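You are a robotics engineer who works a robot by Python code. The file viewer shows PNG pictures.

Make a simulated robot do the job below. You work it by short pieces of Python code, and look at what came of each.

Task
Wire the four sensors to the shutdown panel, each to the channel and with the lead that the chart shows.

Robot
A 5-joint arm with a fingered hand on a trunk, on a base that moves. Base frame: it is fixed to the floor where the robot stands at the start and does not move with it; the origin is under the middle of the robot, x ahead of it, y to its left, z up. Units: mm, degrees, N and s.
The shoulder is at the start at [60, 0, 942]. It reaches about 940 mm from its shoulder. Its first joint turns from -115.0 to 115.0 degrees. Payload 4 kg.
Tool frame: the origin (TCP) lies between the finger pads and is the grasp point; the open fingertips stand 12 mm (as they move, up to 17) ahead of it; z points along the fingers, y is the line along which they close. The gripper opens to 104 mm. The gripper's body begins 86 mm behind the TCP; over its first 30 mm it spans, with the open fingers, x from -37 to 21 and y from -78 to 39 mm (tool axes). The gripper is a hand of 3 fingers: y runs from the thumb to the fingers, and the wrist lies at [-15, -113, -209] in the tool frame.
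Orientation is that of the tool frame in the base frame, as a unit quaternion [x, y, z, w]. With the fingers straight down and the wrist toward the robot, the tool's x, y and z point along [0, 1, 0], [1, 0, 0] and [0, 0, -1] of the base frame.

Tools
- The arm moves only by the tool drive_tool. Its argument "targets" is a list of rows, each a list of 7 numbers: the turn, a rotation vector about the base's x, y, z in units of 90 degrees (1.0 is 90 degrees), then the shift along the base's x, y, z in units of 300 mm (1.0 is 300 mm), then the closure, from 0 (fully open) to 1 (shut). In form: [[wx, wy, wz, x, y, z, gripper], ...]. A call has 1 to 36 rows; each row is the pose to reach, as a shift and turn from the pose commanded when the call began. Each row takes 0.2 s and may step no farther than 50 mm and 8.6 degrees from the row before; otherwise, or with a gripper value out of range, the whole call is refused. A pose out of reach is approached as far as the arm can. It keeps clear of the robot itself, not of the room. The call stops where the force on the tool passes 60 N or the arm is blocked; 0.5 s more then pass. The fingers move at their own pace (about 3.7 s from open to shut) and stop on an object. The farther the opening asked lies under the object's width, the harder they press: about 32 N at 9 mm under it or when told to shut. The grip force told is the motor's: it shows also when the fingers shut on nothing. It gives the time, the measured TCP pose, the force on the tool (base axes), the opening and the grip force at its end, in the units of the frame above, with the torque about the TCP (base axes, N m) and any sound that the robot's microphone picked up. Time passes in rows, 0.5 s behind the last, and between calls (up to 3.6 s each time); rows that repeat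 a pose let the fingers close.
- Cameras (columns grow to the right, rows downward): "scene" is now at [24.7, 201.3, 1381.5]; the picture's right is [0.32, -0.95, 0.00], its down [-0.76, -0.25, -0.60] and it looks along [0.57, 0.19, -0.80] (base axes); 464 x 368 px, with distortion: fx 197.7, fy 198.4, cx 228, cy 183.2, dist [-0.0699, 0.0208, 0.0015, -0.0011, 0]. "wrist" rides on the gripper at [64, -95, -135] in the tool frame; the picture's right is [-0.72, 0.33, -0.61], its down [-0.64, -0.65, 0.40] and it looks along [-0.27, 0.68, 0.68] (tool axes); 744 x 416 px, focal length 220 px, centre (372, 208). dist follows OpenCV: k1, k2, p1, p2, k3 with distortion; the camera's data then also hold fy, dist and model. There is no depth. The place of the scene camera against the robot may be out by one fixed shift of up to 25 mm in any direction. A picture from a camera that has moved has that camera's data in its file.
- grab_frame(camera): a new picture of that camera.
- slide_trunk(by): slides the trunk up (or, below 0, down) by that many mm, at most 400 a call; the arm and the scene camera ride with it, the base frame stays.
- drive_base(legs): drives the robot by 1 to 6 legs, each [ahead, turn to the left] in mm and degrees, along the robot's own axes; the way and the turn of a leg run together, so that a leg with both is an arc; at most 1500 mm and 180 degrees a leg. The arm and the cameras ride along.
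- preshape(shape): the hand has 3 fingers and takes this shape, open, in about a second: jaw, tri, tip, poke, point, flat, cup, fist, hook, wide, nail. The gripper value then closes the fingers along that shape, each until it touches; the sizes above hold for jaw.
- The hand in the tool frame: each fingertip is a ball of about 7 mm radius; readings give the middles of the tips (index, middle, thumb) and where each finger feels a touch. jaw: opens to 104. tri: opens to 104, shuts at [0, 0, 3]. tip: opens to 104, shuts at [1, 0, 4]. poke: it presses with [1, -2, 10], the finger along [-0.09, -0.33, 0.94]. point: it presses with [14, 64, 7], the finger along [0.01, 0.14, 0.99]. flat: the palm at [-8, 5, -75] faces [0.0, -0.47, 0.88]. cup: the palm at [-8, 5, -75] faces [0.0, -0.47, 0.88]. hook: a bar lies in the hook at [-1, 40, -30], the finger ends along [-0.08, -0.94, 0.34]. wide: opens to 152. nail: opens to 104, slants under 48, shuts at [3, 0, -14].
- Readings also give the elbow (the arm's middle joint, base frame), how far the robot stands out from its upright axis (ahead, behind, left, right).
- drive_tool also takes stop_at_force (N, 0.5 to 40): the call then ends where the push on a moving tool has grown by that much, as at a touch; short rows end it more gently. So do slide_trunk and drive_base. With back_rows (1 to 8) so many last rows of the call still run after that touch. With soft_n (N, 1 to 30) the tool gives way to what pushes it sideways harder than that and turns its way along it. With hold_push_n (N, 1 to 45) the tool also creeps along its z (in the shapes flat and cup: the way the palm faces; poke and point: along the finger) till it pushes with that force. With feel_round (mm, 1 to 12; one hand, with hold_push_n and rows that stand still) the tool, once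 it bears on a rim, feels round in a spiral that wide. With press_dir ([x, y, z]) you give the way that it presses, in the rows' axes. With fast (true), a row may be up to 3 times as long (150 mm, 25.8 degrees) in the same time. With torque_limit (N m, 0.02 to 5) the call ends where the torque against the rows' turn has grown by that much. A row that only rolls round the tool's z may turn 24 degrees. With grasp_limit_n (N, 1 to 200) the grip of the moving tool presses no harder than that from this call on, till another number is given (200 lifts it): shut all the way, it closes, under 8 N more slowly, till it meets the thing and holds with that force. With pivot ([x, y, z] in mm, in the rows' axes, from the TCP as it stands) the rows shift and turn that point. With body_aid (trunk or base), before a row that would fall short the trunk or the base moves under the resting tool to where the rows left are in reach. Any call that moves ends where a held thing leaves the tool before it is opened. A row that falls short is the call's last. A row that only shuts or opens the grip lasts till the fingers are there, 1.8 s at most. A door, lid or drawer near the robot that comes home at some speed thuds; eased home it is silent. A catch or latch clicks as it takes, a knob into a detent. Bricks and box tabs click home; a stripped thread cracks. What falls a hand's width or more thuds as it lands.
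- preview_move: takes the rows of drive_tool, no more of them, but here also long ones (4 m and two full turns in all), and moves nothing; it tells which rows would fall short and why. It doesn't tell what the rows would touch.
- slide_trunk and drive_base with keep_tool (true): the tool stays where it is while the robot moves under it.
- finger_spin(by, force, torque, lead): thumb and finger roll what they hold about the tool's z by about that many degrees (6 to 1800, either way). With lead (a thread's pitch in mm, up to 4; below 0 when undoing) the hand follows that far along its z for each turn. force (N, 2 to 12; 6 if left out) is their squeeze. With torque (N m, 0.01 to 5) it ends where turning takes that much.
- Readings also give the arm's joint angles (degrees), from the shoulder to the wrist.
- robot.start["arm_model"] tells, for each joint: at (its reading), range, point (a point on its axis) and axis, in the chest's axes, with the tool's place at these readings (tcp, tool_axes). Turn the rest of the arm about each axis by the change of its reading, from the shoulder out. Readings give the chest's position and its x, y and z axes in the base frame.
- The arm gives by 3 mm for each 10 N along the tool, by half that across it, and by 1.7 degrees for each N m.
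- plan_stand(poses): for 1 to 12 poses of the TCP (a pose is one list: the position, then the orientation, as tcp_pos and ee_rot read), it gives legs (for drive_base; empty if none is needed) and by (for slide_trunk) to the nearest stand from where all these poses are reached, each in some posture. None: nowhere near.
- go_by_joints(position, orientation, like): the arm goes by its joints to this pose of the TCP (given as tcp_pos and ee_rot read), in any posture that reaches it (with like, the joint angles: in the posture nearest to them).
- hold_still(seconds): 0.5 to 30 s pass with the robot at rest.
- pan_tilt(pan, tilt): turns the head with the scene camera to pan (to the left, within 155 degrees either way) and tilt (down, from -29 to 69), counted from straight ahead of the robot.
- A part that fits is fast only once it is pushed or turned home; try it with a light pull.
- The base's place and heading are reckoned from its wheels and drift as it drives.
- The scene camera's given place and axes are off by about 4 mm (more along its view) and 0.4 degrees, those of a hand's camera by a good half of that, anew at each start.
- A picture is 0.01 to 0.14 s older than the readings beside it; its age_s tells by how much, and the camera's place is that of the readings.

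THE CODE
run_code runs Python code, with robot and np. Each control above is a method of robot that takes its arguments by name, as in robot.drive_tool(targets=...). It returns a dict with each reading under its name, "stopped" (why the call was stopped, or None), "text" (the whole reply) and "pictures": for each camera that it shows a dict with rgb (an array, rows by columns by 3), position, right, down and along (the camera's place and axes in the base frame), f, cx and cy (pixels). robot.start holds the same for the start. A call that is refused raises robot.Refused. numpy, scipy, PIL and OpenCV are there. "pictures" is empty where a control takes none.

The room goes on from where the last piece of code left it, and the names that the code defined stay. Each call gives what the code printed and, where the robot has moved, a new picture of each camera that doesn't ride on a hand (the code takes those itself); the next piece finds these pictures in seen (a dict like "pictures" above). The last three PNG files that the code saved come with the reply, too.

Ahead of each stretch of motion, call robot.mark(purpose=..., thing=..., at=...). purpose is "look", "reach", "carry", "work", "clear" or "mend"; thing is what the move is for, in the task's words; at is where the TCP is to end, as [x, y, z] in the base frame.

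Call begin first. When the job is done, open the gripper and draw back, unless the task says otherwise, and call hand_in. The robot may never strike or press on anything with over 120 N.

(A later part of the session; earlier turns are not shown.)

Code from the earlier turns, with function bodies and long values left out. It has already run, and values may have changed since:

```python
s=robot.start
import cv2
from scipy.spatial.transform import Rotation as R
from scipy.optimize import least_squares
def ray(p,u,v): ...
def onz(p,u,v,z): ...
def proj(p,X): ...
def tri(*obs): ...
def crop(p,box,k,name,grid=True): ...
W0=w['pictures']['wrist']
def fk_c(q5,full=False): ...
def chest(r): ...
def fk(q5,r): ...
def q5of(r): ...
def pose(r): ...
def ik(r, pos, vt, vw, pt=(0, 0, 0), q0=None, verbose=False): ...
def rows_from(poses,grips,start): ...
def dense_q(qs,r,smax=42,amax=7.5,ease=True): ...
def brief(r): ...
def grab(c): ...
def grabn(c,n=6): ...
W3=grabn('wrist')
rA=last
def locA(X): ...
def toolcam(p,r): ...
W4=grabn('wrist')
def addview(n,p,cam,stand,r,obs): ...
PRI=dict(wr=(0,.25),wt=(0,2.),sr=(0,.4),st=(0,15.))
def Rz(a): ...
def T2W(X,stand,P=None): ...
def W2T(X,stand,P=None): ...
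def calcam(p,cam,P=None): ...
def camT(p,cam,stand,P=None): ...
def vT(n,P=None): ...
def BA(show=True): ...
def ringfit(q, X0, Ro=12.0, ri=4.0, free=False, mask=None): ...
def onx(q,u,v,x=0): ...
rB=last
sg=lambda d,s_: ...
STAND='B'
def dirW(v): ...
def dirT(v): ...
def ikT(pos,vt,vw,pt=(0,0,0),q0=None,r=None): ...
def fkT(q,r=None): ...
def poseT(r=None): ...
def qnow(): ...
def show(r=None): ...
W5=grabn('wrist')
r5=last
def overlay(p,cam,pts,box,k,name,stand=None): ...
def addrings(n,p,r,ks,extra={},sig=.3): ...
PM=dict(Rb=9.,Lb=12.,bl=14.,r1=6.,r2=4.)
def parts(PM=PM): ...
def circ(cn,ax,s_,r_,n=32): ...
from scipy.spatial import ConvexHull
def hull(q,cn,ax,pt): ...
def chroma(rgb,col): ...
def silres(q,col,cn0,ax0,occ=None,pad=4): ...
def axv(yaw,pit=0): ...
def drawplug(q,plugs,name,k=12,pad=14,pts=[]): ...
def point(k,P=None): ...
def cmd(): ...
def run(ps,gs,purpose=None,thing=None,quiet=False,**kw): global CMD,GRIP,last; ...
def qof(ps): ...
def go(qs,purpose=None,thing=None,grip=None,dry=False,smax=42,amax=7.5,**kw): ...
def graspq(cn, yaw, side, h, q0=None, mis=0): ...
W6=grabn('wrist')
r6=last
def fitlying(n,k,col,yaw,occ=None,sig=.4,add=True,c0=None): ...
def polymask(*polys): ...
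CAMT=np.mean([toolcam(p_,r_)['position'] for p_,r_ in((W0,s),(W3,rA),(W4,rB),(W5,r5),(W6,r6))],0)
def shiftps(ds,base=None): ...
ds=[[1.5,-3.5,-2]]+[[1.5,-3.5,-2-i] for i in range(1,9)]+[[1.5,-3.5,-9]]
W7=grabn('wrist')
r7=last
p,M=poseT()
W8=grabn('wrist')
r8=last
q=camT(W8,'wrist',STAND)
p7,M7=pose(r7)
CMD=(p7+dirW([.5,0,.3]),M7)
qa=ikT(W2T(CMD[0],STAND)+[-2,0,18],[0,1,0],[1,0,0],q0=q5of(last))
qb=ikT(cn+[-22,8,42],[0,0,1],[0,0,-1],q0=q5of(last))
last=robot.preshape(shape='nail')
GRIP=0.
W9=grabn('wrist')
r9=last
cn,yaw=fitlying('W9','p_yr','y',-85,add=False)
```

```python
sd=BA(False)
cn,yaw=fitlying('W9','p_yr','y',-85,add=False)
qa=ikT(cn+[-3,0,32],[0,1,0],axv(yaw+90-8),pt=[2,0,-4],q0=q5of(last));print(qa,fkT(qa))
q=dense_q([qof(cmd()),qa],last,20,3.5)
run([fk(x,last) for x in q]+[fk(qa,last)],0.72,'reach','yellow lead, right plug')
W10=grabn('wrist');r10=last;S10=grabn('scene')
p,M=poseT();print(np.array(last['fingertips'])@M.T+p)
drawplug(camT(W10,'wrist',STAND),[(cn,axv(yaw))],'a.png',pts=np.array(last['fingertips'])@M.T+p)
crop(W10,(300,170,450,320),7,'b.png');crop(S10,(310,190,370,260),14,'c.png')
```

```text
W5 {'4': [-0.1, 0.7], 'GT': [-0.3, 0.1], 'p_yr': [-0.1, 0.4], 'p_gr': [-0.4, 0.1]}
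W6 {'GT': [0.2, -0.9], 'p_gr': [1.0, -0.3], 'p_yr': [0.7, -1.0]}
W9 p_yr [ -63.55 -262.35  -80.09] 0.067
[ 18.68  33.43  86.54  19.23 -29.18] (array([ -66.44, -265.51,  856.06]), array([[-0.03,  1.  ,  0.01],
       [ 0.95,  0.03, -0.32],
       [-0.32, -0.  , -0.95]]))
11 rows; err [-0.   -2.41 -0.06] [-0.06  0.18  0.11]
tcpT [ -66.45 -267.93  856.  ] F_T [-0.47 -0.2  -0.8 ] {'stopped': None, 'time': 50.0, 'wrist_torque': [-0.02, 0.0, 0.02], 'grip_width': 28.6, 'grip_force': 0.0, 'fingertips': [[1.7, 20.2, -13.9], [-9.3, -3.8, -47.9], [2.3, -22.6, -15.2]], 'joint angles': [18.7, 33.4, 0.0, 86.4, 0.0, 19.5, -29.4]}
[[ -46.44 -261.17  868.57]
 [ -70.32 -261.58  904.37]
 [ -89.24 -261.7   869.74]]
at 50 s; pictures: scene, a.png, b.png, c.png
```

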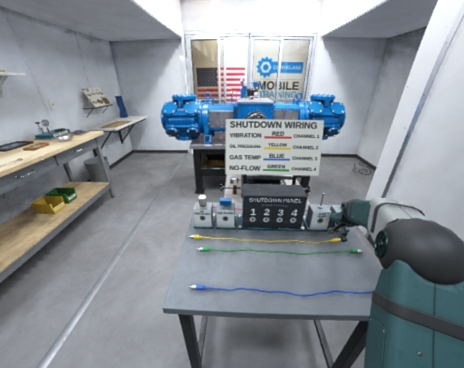

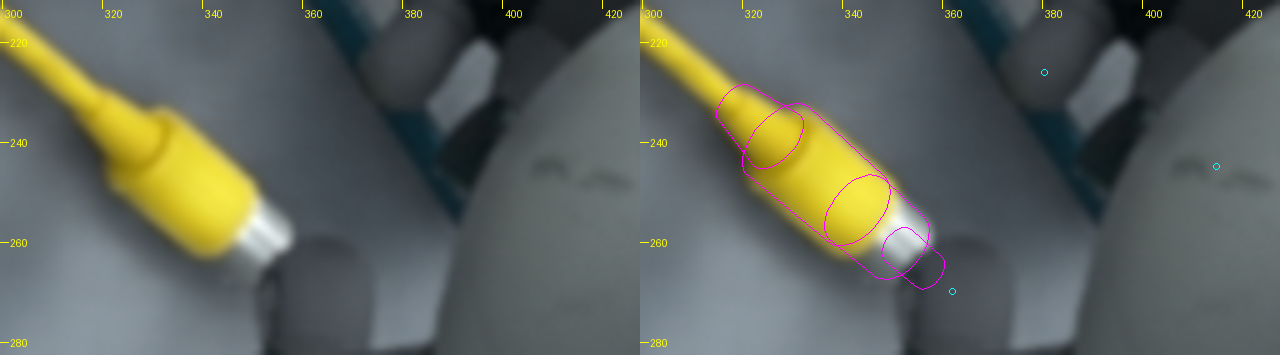

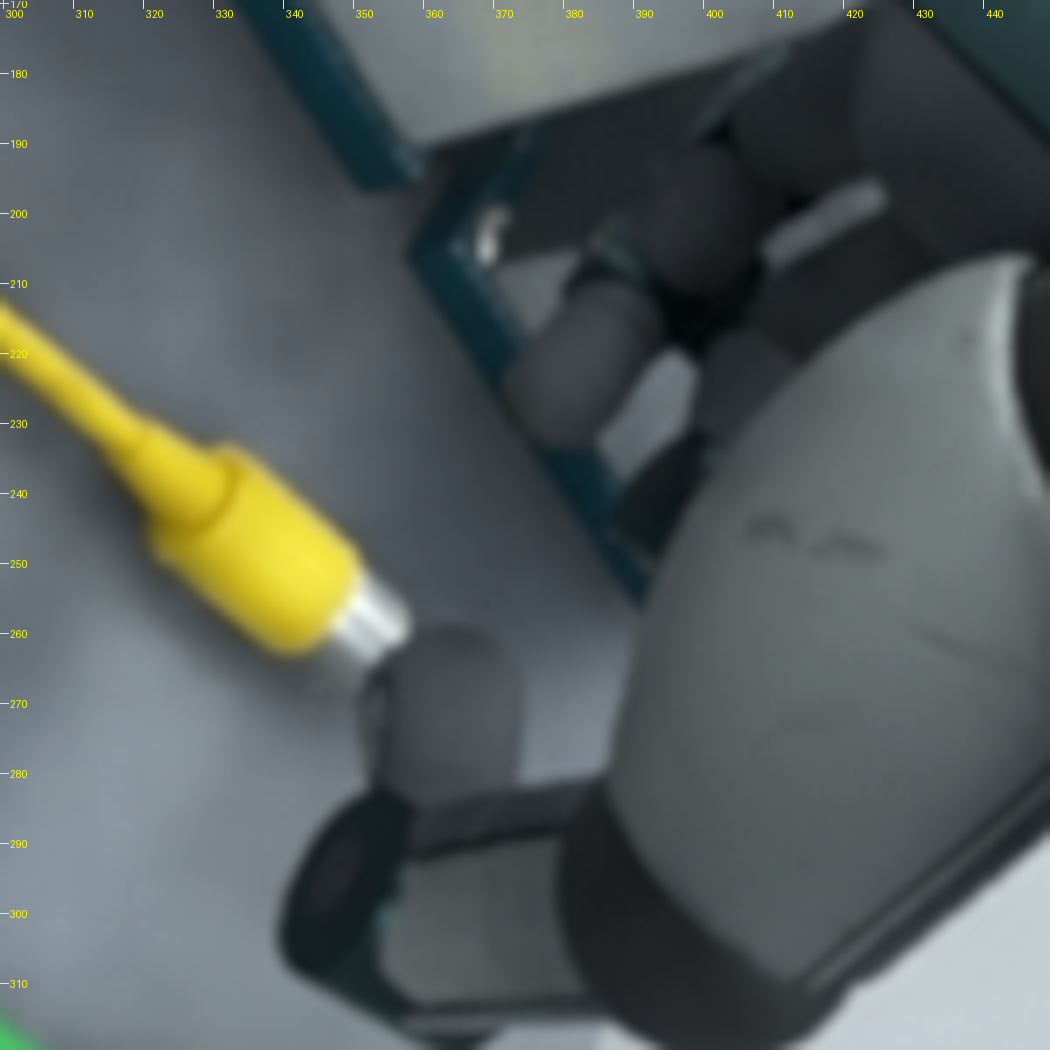

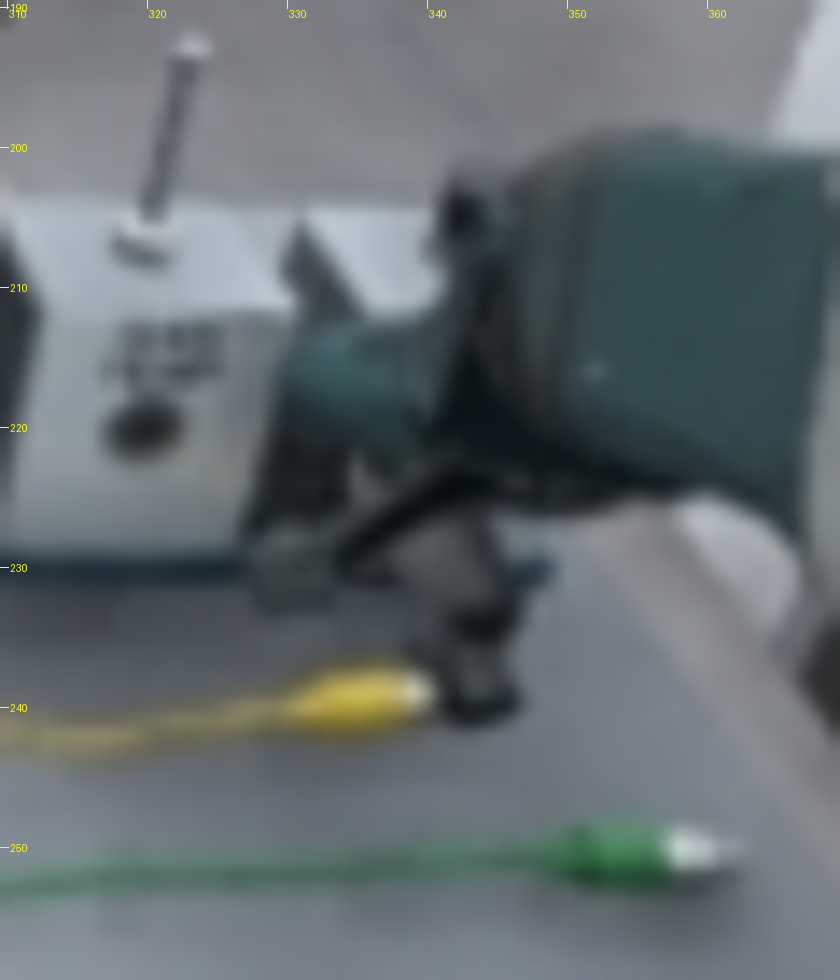

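```python
def camtool(p):
    q=dict(p);q['position']=CAMT.copy()
    for k in('right','down','along'):q[k]=CAMR[k]
    return calcam(q,'wrist')
prs=((W0,s),(W3,rA),(W4,rB),(W5,r5),(W6,r6),(W7,r7),(W8,r8),(W9,r9),(W10,r10))
ts=[toolcam(a,b) for a,b in prs];CAMT=np.mean([t['position'] for t in ts],0);print(CAMT,np.std([t['position'] for t in ts],0))
Mm=R.from_matrix([np.stack([t['right'],t['down'],t['along']],1) for t in ts]).mean().as_matrix();CAMR=dict(zip(('right','down','along'),Mm.T))
q=camtool(W10)
for nm,u,v,xs in(('tip',380,226,[2]),('dip',388,211,[3,5,7]),('pip',405,193,[5,8,11]),('thumb ip',362,298,[0,2])):
    print(nm,[onx(q,u,v,x) for x in xs])
g=dict(W10);g['rgb']=(255*(W10['rgb']/255.)**.55).astype(np.uint8)
crop(g,(355,165,445,265),11,'a.png')
```

```text
[  64.24  -94.17 -134.93] [0.78 0.63 0.6 ]
tip [array([  2.  ,  21.79, -12.3 ])]
dip [array([  3.  ,  36.6 , -17.09]), array([  5.  ,  32.42, -20.96]), array([  7.  ,  28.23, -24.82])]
pip [array([  5.  ,  45.44, -36.5 ]), array([  8.  ,  38.52, -41.52]), array([ 11.  ,  31.59, -46.54])]
thumb ip [array([  0.  , -42.07, -23.59]), array([  2.  , -43.65, -27.08])]
at 50 s; pictures: a.png
```

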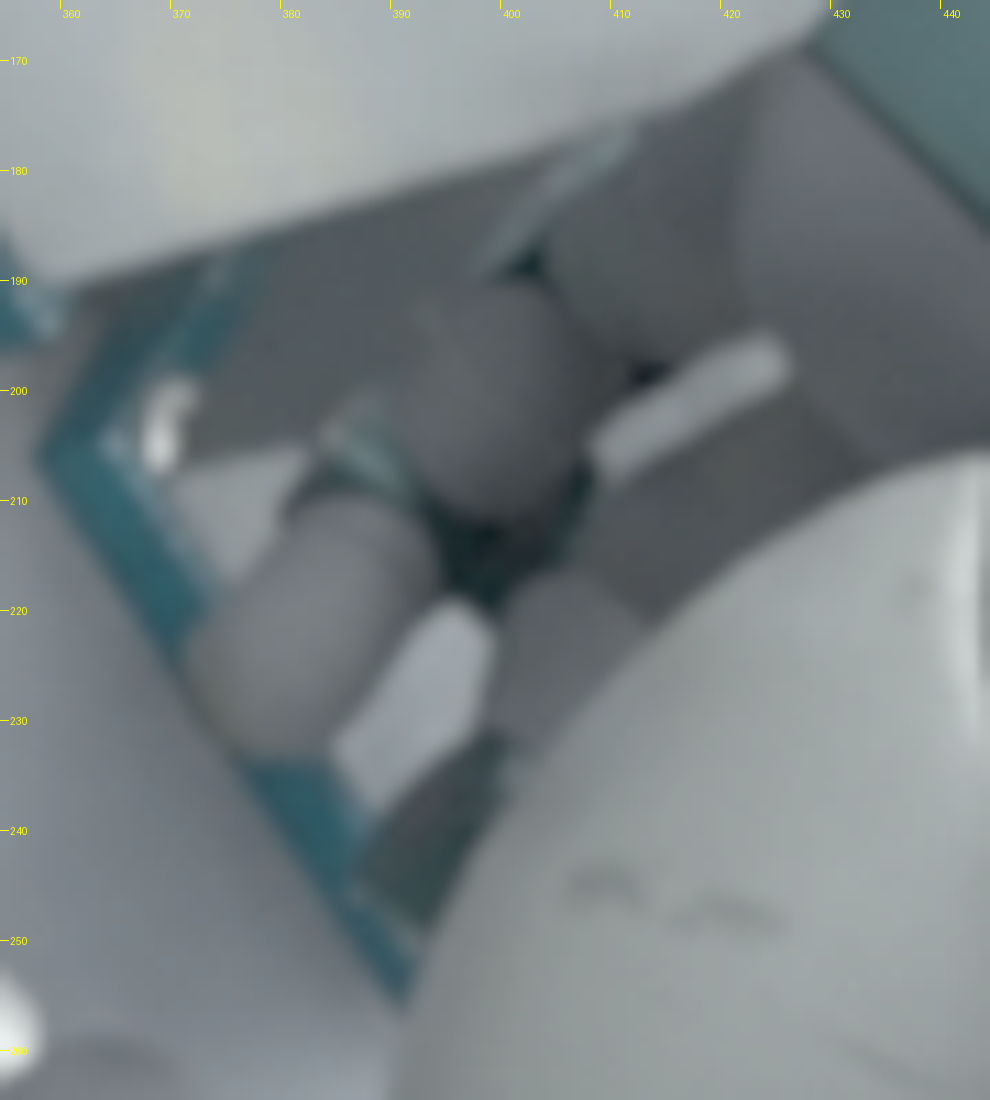

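```python
addview('W10',W10,'wrist',STAND,r10,{})
cn2,yaw2=fitlying('W10','p_yr','y',-80,add=False)
cn=(cn+cn2)/2
NP=np.array([2.,-0.7,-14.5])
qg=ikT([cn[0],cn[1],832.5],[0,1,0],axv(yaw+90-8),pt=NP,q0=q5of(last))
go([qg],'reach','yellow lead, right plug',smax=20)
p,M=poseT();print(np.array(last['fingertips'])@M.T+p)
DOWN=[0,0,-1]
run(shiftps([[0,0,0]]*3),GRIP,hold_push_n=3,press_dir=DOWN)
p,M=poseT();print(np.array(last['fingertips'])@M.T+p)
W11=grabn('wrist');r11=last
drawplug(camT(W11,'wrist',STAND),[(cn,axv(yaw))],'a.png',pts=np.array(last['fingertips'])[[0,2]]@M.T+p)
```

```text
W10 p_yr [ -63.55 -263.92  -80.03] 0.091
2 rows; err [0.   2.04 0.99] [ 0.07  0.16 -0.  ]
tcpT [ -62.63 -267.61  820.4 ] F_T [-0.03 -0.82  0.1 ] {'stopped': None, 'time': 50.9, 'wrist_torque': [0.0, -0.01, -0.01], 'grip_width': 28.6, 'grip_force': 0.0, 'fingertips': [[1.7, 20.2, -13.9], [-9.3, -3.8, -47.9], [2.3, -22.6, -15.2]], 'joint angles': [18.7, 36.8, 0.0, 87.1, 0.0, 15.5, -29.3]}
[[ -42.61 -260.89  832.97]
 [ -66.51 -261.25  868.77]
 [ -85.41 -261.33  834.13]]
3 rows; err [ 0.17  0.55 -3.05] [ 0.05  0.11 -0.  ]
tcpT [ -62.46 -268.39  816.7 ] F_T [ 0.96  0.31 -0.3 ] {'stopped': None, 'time': 51.7, 'mean force': [0.11, 0.01, 0.32], 'wrist_torque': [-0.01, -0.01, 0.03], 'grip_width': 28.6, 'grip_force': 0.1, 'fingertips': [[1.7, 20.2, -13.9], [-9.3, -3.8, -47.9], [2.3, -22.6, -15.2]], 'joint angles': [18.7, 37.1, 0.0, 87.3, 0.0, 15.0, -29.3]}
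[[ -42.44 -261.67  829.27]
 [ -66.34 -262.03  865.07]
 [ -85.24 -262.11  830.43]]
at 52 s; pictures: scene, a.png
```

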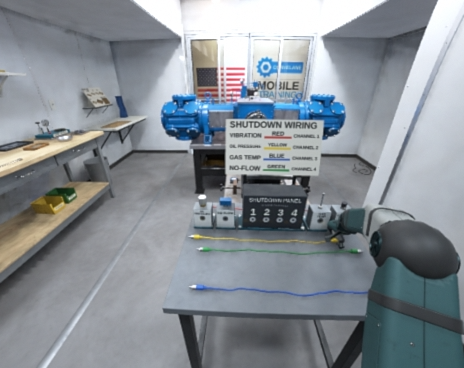

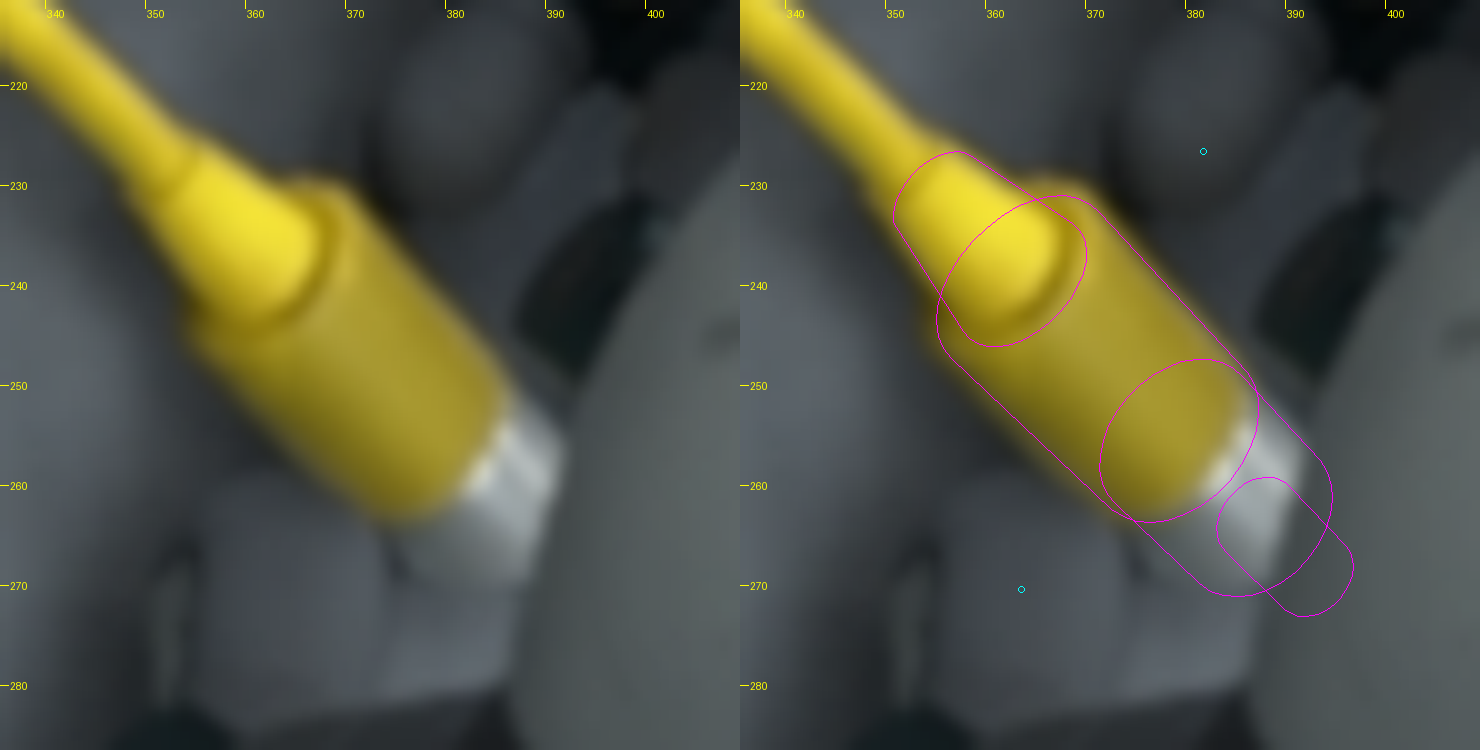

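```python
run(shiftps([[0,0,0]]*6),[GRIP]*4+[1.0]*2,hold_push_n=3,press_dir=DOWN,grasp_limit_n=5)
p,M=poseT();print(np.array(last['fingertips'])@M.T+p)
W12=grabn('wrist');r12=last
drawplug(camT(W12,'wrist',STAND),[(cn,axv(yaw))],'a.png',pts=np.array(last['fingertips'])[[0,2]]@M.T+p)
```

```text
6 rows; err [ 0.53  2.26 -0.6 ] [ 0.03 -0.22  0.04]
tcpT [ -61.93 -266.12  816.1 ] F_T [-0.25 -0.26  3.3 ] {'stopped': None, 'time': 54.4, 'mean force': [-0.36, -0.55, 2.41], 'wrist_torque': [-0.01, -0.04, 0.01], 'grip_width': 10.9, 'grip_force': 5.1, 'fingertips': [[3.5, 11.9, -13.6], [-8.9, -3.9, -54.7], [2.8, -13.8, -14.8]], 'touch': [[4.1, 6.8, -10.8], None, [2.6, -8.2, -15.9]], 'joint angles': [18.6, 37.2, 0.0, 87.5, 0.0, 14.5, -29.2]}
[[ -50.31 -258.07  827.89]
 [ -66.2  -257.25  870.78]
 [ -75.99 -259.22  829.22]]
at 54 s; pictures: scene, a.png
```

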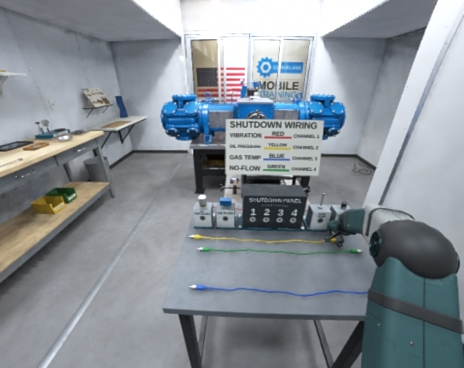

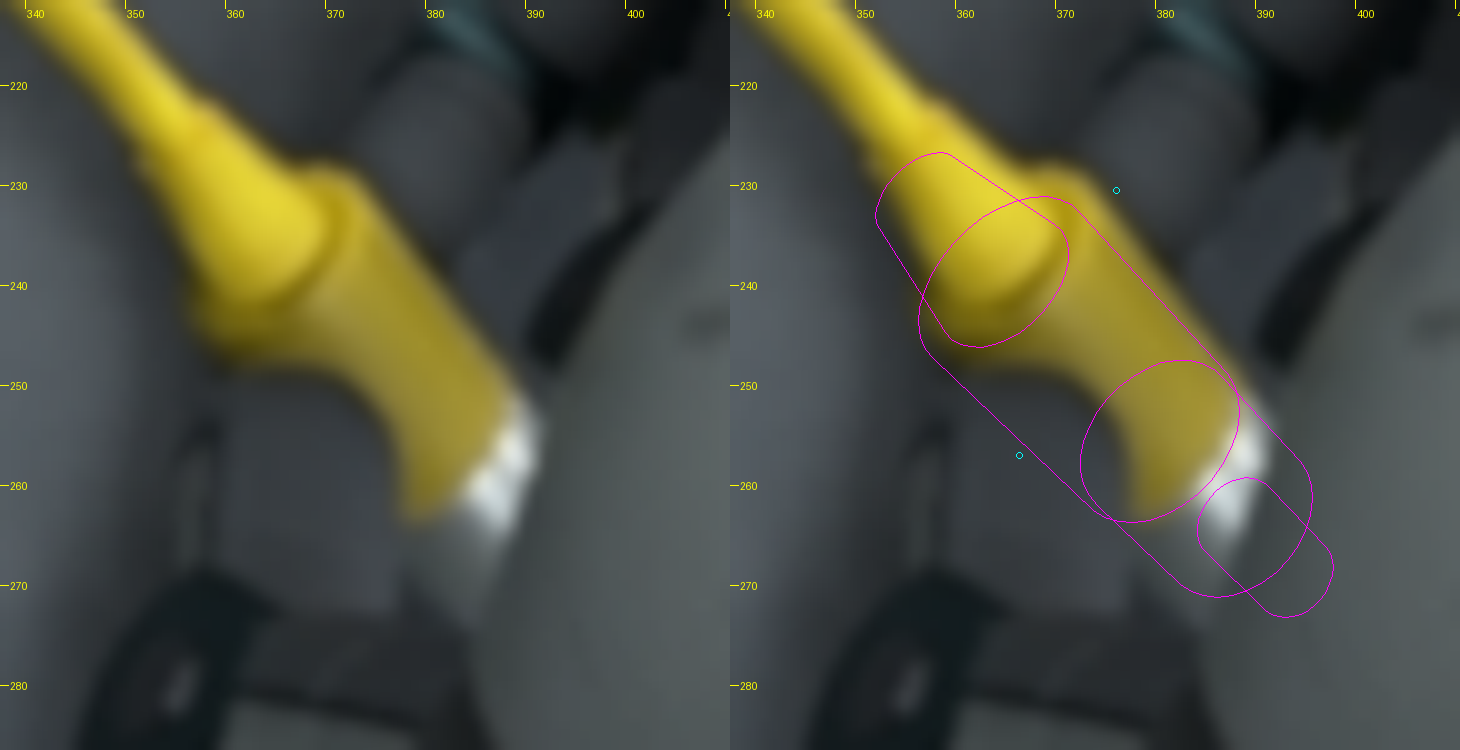

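```python
run(shiftps([[0,0,1],[0,0,6],[0,0,14],[0,0,22],[0,0,30]]),1.0,'carry','yellow lead, right plug',grasp_limit_n=16)
W13=grabn('wrist');r13=last
def pdir(side,phi,psi):
    f_,s_=np.radians([phi,psi]);return np.array([side*np.cos(f_)*np.cos(s_),np.sin(s_),np.sin(f_)*np.cos(s_)])
ft=np.array(last['fingertips'])[[0,2]]
drawplug(camtool(W13),[(ft.mean(0),pdir(-1,18.6,0))],'a.png',pts=ft)
crop(W13,(0,0,744,416),2,'b.png')
```

```text
5 rows; err [-1.9  -2.56 -1.9 ] [0. 0. 0.]
tcpT [ -63.83 -268.69  844.2 ] F_T [-0.66 -0.25  0.6 ] {'stopped': None, 'time': 55.8, 'wrist_torque': [0.01, -0.01, 0.04], 'grip_width': 8.0, 'grip_force': 7.8, 'fingertips': [[3.0, 10.0, -13.7], [-8.6, -2.4, -57.9], [1.2, -13.5, -14.9]], 'touch': [[3.4, 6.6, -13.0], None, [3.8, -7.8, -15.0]], 'joint angles': [18.7, 34.8, 0.0, 86.4, 0.0, 18.0, -29.3]}
at 56 s; pictures: scene, a.png, b.png
```

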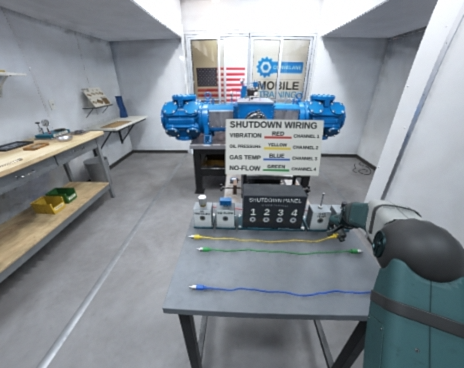

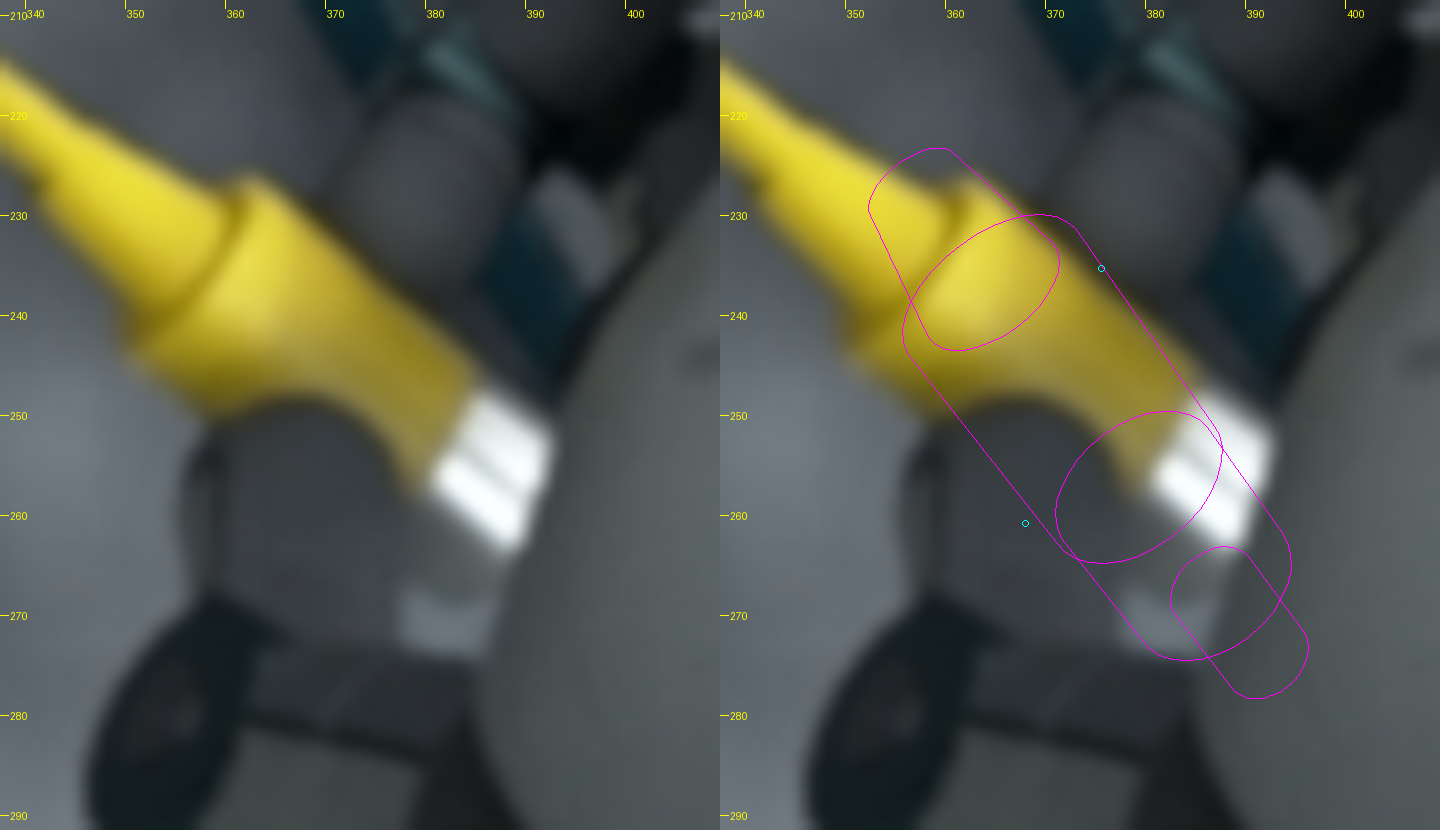

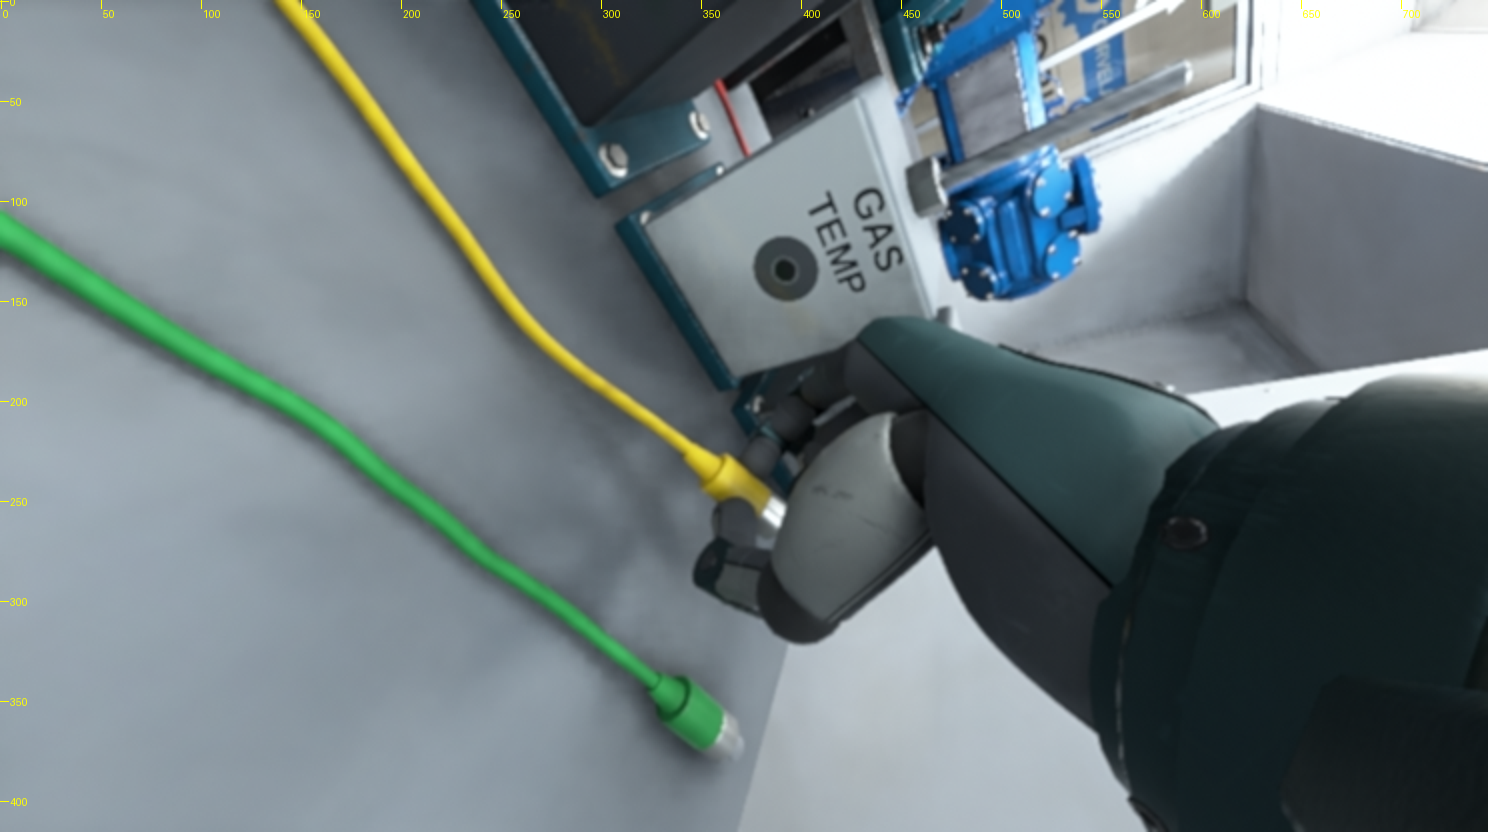

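```python
PM.update(Rb=8.,Lb=11.,bl=11.5,r1=6.,r2=3.8)
def nchroma(rgb,col):
    x=rgb.astype(float);return chroma(x,col)/(x.max(2)+25)
def silres(q,col,cn0,ax0,occ=None,pad=4):
    pp=np.concatenate([hull(q,cn0,ax0,pt)[0] for pt in parts()])
    u0,v0=np.maximum(np.floor(pp.min(0)).astype(int)-pad,0);u1,v1=np.minimum(np.ceil(pp.max(0)).astype(int)+pad+1,q['rgb'].shape[1::-1])
    ch=nchroma(q['rgb'][v0:v1,u0:u1],col);lo=np.percentile(ch,30);hi=np.percentile(ch,94)
    a=np.clip((ch-lo)/(hi-lo),0,1);U,V=np.meshgrid(np.arange(u0,u1),np.arange(v0,v1));m=np.ones(a.shape,bool)
    if occ is not None:m&=~occ[v0:v1,u0:u1]
    G=np.stack([U[m],V[m],np.ones(m.sum())],1);a=a[m]
    def f(cn,ax,PM=PM):
        ps=parts(PM)+[(-PM['Lb']-PM['bl']-14,2.6,-PM['Lb'],2.6)]
        d=np.min([(G@hull(q,cn,ax,pt)[1].equations.T).max(1) for pt in ps],0)
        return 1/(1+np.exp(np.clip(d/.6,-30,30)))-a
    return f
THUMB=polymask([(353,256),(357,249.5),(366,246),(374,248),(379,255),(380,270),(350,275)],[(394,248),(387,275),(420,275),(420,225),(405,230)])
def fithand(p,col,side,pc,phi0=5,s0=0,occ=THUMB,name='a.png',sig=1.2):
    q=camtool(p);f=silres(q,col,pc-s0*pdir(side,phi0,0),pdir(side,phi0,0),occ,pad=8)
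    def g(x):
        ax=pdir(side,x[3],x[4]);d=pc-x[:3];return np.r_[f(x[:3],ax)/.35,(d-ax*(d@ax))/sig]
    o=least_squares(g,np.r_[pc-s0*pdir(side,phi0,0),phi0,0],loss='soft_l1');x=o.x;ax=pdir(side,x[3],x[4])
    print('in hand: centre',x[:3],'phi,psi',x[3:],'sd',np.sqrt(np.diag(np.linalg.inv(o.jac.T@o.jac))),'pinch at s',round((pc-x[:3])@ax,1),'tip',x[:3]+34*ax,'rms',round(np.sqrt(np.mean(f(x[:3],ax)**2)),3))
    drawplug(q,[(x[:3],ax)],name,pts=[pc]);return x[:3],ax
hc,ha=fithand(W13,'y',-1,np.array([3,-.9,-14.]))
fithand(W12,'y',-1,np.array([3,-.7,-13.6]),phi0=18,name='b.png')
r=robot.grab_frame(camera='wrist');print(r.keys())
```

```text
in hand: centre [  7.56  -1.53 -14.43] phi,psi [16.69 13.04] sd [0.44 0.68 0.87 1.62 1.12] pinch at s 4.5 tip [-24.17   6.14  -4.92] rms 0.073
in hand: centre [  2.96  -0.28 -14.67] phi,psi [18.5   3.86] sd [0.46 0.66 0.83 1.42 1.26] pinch at s 0.3 tip [-29.21   2.01  -3.91] rms 0.069
dict_keys(['stopped', 'text', 'taken', 'pictures'])
at 56 s; pictures: a.png, b.png
```

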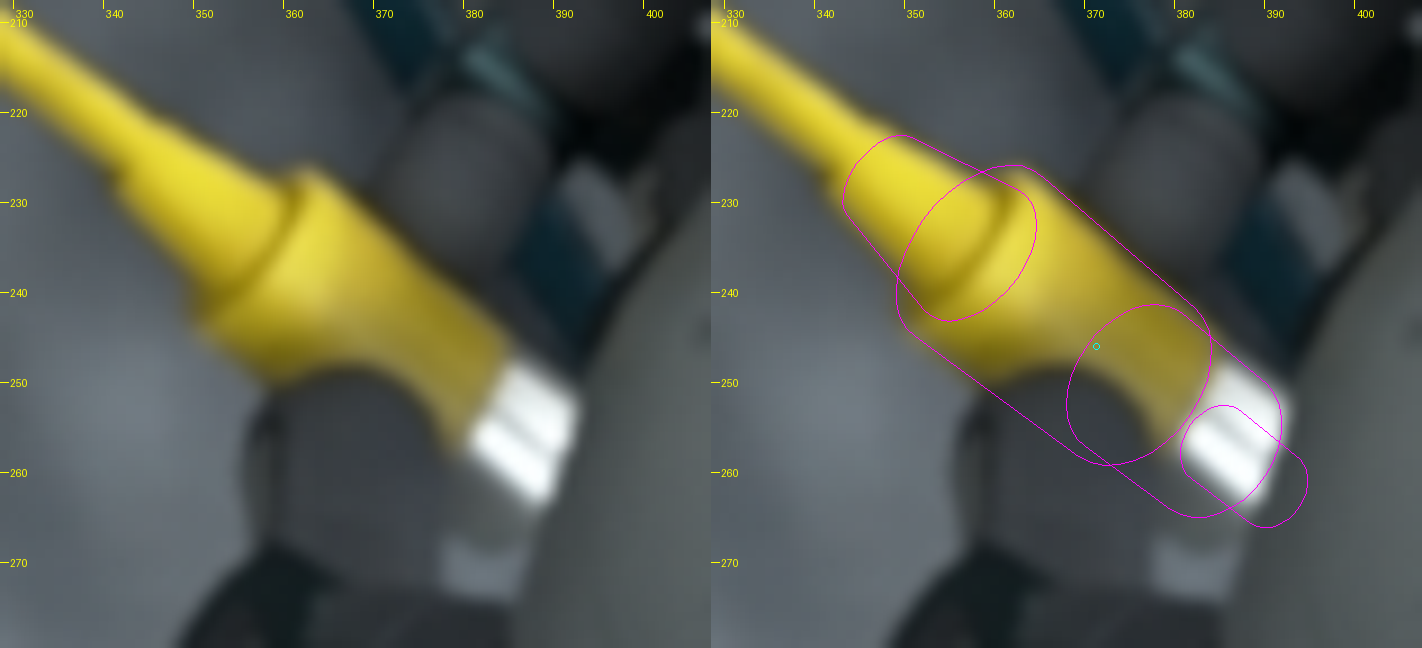

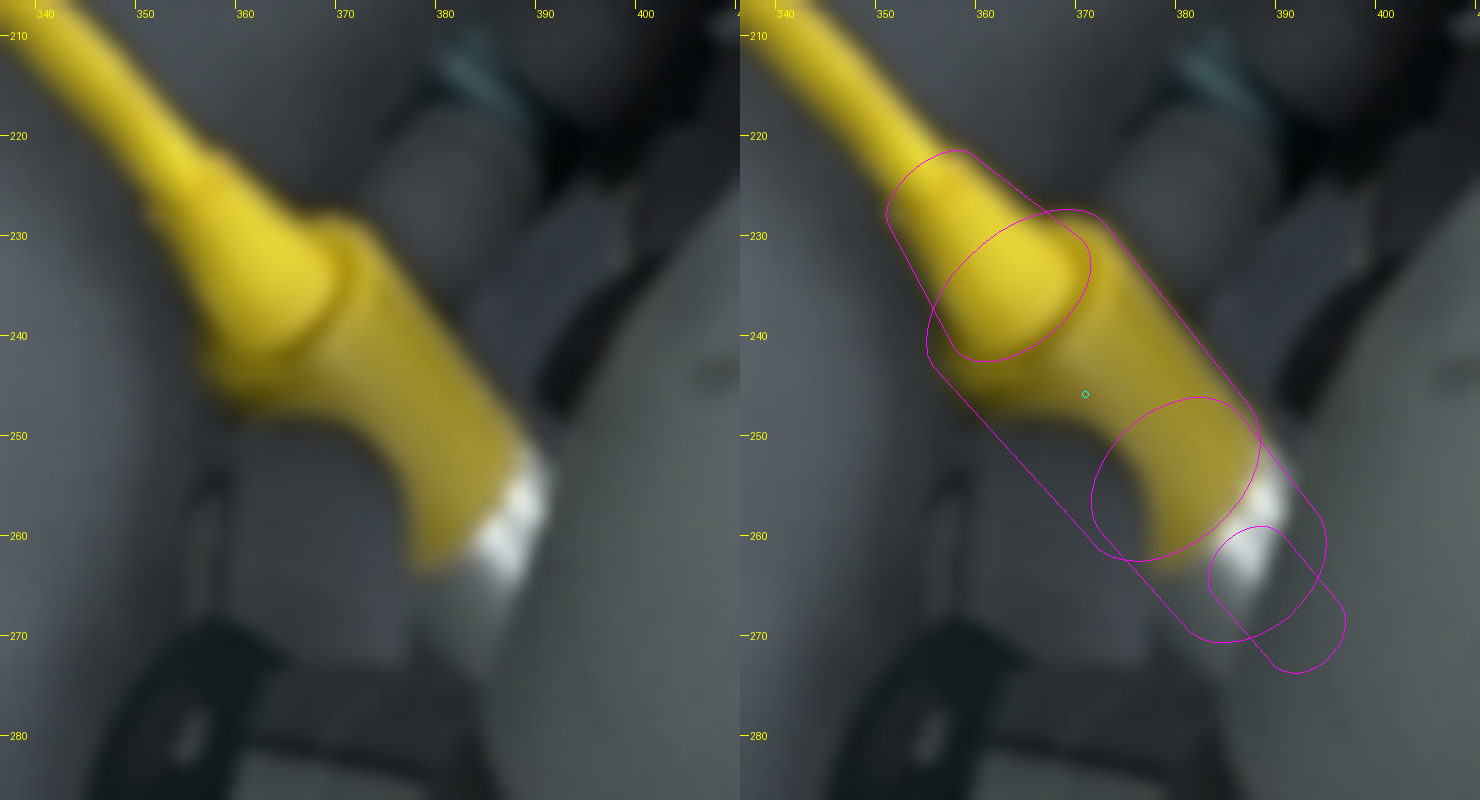

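```python
SEG=[(-38,2.6,-22.5,2.6),(-22.5,3.8,-11,6.),(-11,8.,11,8.),(11,7.,24,7.),(24,3.7,34,3.7)]
def pixrays(q,U,V):
    x=(U-q['cx'])/q['f'];y=(V-q['cy'])/q.get('fy',q['f'])
    if 'dist' in q:
        K=np.array([[q['f'],0,q['cx']],[0,q['fy'],q['cy']],[0,0,1.]])
        xy=cv2.undistortPoints(np.stack([U,V],-1).reshape(-1,1,2).astype(float),K,np.array(q['dist'],float)).reshape(U.shape+(2,));x,y=xy[...,0],xy[...,1]
    D=x[...,None]*q['right']+y[...,None]*q['down']+q['along'];return D/np.linalg.norm(D,axis=-1,keepdims=True)
def cast(o,D,cn,ax,SEG):
    o=o-cn;e1=o-ax*(o@ax);e1/=np.linalg.norm(e1);e2=np.cross(ax,e1)
    os_,o1=o@ax,o@e1;ds,d1,d2=D@ax,D@e1,D@e2
    tb=np.full(ds.shape,1e9);idb=np.full(ds.shape,-1);w=np.zeros(ds.shape);sv=np.zeros(ds.shape)
    for i,(s0,r0,s1,r1) in enumerate(SEG):
        k=(r1-r0)/(s1-s0);ro=r0+k*(os_-s0)
        A=d1*d1+d2*d2-k*k*ds*ds;B=o1*d1-ro*k*ds;Cc=o1*o1-ro*ro;di=B*B-A*Cc
        t=(-B-np.sqrt(np.maximum(di,0)))/A;ss=os_+t*ds;m=(di>0)&(ss>=s0)&(ss<=s1)&(t<tb)
        tb[m]=t[m];idb[m]=2*i;w[m]=(t*d2/(r0+k*(ss-s0)+1e-9))[m];sv[m]=((ss-s0)/(s1-s0)-.5)[m]
        for sc,rc in((s0,r0),(s1,r1)):
            t=(sc-os_)/(ds+1e-12);m=((o1+t*d1)**2+(t*d2)**2<rc*rc)&(t<tb)&(t>0)
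            tb[m]=t[m];idb[m]=2*i+1;w[m]=(t*d2/rc)[m];sv[m]=0
    return idb,w,sv
def shaderes(q,cn0,ax0,occ=None,pad=6,ss=4,blur=.95):
    pp=np.concatenate([hull(q,cn0,ax0,pt)[0] for pt in SEG[1:]])
    u0,v0=np.maximum(np.floor(pp.min(0)).astype(int)-pad,0);u1,v1=np.minimum(np.ceil(pp.max(0)).astype(int)+pad+1,q['rgb'].shape[1::-1])
    U,V=np.meshgrid(u0+(np.arange((u1-u0)*ss)+.5)/ss-.5,v0+(np.arange((v1-v0)*ss)+.5)/ss-.5);D=pixrays(q,U,V)
    Uu,Vv=np.meshgrid(np.arange(u0,u1),np.arange(v0,v1));G=np.stack([Uu,Vv,np.ones(Uu.shape)],-1)
    m=(G@ConvexHull(pp).equations.T).max(-1)<pad
    if occ is not None:m&=~occ[v0:v1,u0:u1]
    I=q['rgb'][v0:v1,u0:u1].astype(float)[m];Y=I.mean(1,keepdims=True);I=np.c_[.6*Y,(I-Y)]
    a=(Uu[m]-Uu.mean())/(u1-u0)*2;b=(Vv[m]-Vv.mean())/(v1-v0)*2
    BG=np.stack([a**i*b**j for i in range(4) for j in range(4-i)],1)
    def dn(x): return cv2.GaussianBlur(cv2.resize(x.astype(np.float32),(int(u1-u0),int(v1-v0)),interpolation=cv2.INTER_AREA),(0,0),blur)[m]
    def f(cn,ax,SEG=SEG):
        idb,w,sv=cast(q['position'],D,cn,ax,SEG);cols=[BG*dn(idb<0)[:,None]]
        for i,deg in((0,2),(2,2),(3,0),(4,3),(5,1),(6,6),(7,0),(8,3),(9,0)):
            k=idb==i
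            if deg>2 and i>4: cols+=[dn(k*np.exp(-((w-c_)*deg/2.2)**2))[:,None] for c_ in np.linspace(-1,1,deg+1)]
            else: cols+=[dn(k*w**d)[:,None] for d in range(deg+1)]
            if i in(2,4):cols+=[dn(k*sv)[:,None],dn(k*sv*sv)[:,None],dn(k*sv*w)[:,None]]
        A=np.concatenate(cols,1);X=np.linalg.solve(A.T@A+.02*np.eye(A.shape[1]),A.T@I)
        return (A@X-I).ravel()/12
    return f
def lm(g,x,h,it=14):
    x=np.array(x,float);h=np.array(h,float);rho=lambda e:np.sum(2*(np.sqrt(1+e*e)-1));e=g(x);lam=1e-3
    for _ in range(it):
        J=np.stack([(g(x+d)-g(x-d))/(2*hh) for d,hh in zip(np.diag(h),h)],1);wt=1/np.sqrt(1+e*e);H=J.T@(J*wt[:,None]);b=J.T@(e*wt)
        dx=-np.linalg.solve(H+lam*np.diag(np.diag(H)),b);best=None
        for k in(.4,1,2,3.5):
            e2=g(x+k*dx)
            if rho(e2)<rho(e if best is None else best[1]):best=(x+k*dx,e2)
        if best is None:break
        x,e=best
    return x,np.sqrt(np.diag(np.linalg.inv(H))),rho(e)
def fithand(p,col,side,pc,phi0=5,s0=0,psi0=0,occ=THUMB,name='a.png',sig=.8,verbose=True):
    q=camtool(p);x=np.r_[pc-s0*pdir(side,phi0,psi0),phi0,psi0]
    f=silres(q,col,x[:3],pdir(side,*x[3:]),occ,pad=8)
    def g(x):
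        ax=pdir(side,x[3],x[4]);d=pc-x[:3];return np.r_[f(x[:3],ax)/.35,(d-ax*(d@ax))/sig,(x[4]-psi0)/1.5]
    x=least_squares(g,x).x
    f2=shaderes(q,x[:3],pdir(side,*x[3:]),occ)
    def g(x):
        ax=pdir(side,x[3],x[4]);d=pc-x[:3];return np.r_[f2(x[:3],ax),np.tile((d-ax*(d@ax))/sig/2,12)]
    x,sd,c=lm(g,x,[.3,.3,.3,1.5,1.5]);ax=pdir(side,x[3],x[4])
    if verbose:print('in hand: centre',x[:3],'phi,psi',x[3:],'sd',sd,'pinch at s',round((pc-x[:3])@ax,1),'tip',x[:3]+34*ax,'cost',round(c))
    if name:drawplug(q,[(x[:3],ax)],name,pts=[pc])
    return x[:3],ax
import time;t0=time.time()
hc,ha=fithand(W13,'y',-1,np.array([3,-.9,-14.]))
fithand(W13,'y',-1,np.array([3,-.9,-14.]),phi0=15,psi0=12,name=None)
fithand(W12,'y',-1,np.array([3,-.7,-13.6]),phi0=18,name='b.png');print(time.time()-t0)
S13=grabn('scene');p,M=poseT()
drawplug(camT(S13,'scene',STAND),[(p+M@hc,M@ha)],'c.png',k=18)
```

```text
in hand: centre [  6.06  -0.68 -12.57] phi,psi [-1.65 -1.19] sd [0.16 0.21 0.26 0.53 0.44] pinch at s 3.1 tip [-27.92  -1.39 -13.55] cost 475
in hand: centre [  5.88  -0.35 -12.18] phi,psi [-1.56 -0.99] sd [0.15 0.2  0.24 0.55 0.46] pinch at s 2.9 tip [-28.1   -0.94 -13.1 ] cost 435
in hand: centre [  1.36   1.08 -12.26] phi,psi [14.61  0.02] sd [0.18 0.25 0.3  0.46 0.44] pinch at s -1.9 tip [-31.54   1.09  -3.68] cost 475
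7.120400667190552
at 56 s; pictures: a.png, b.png, c.png
```

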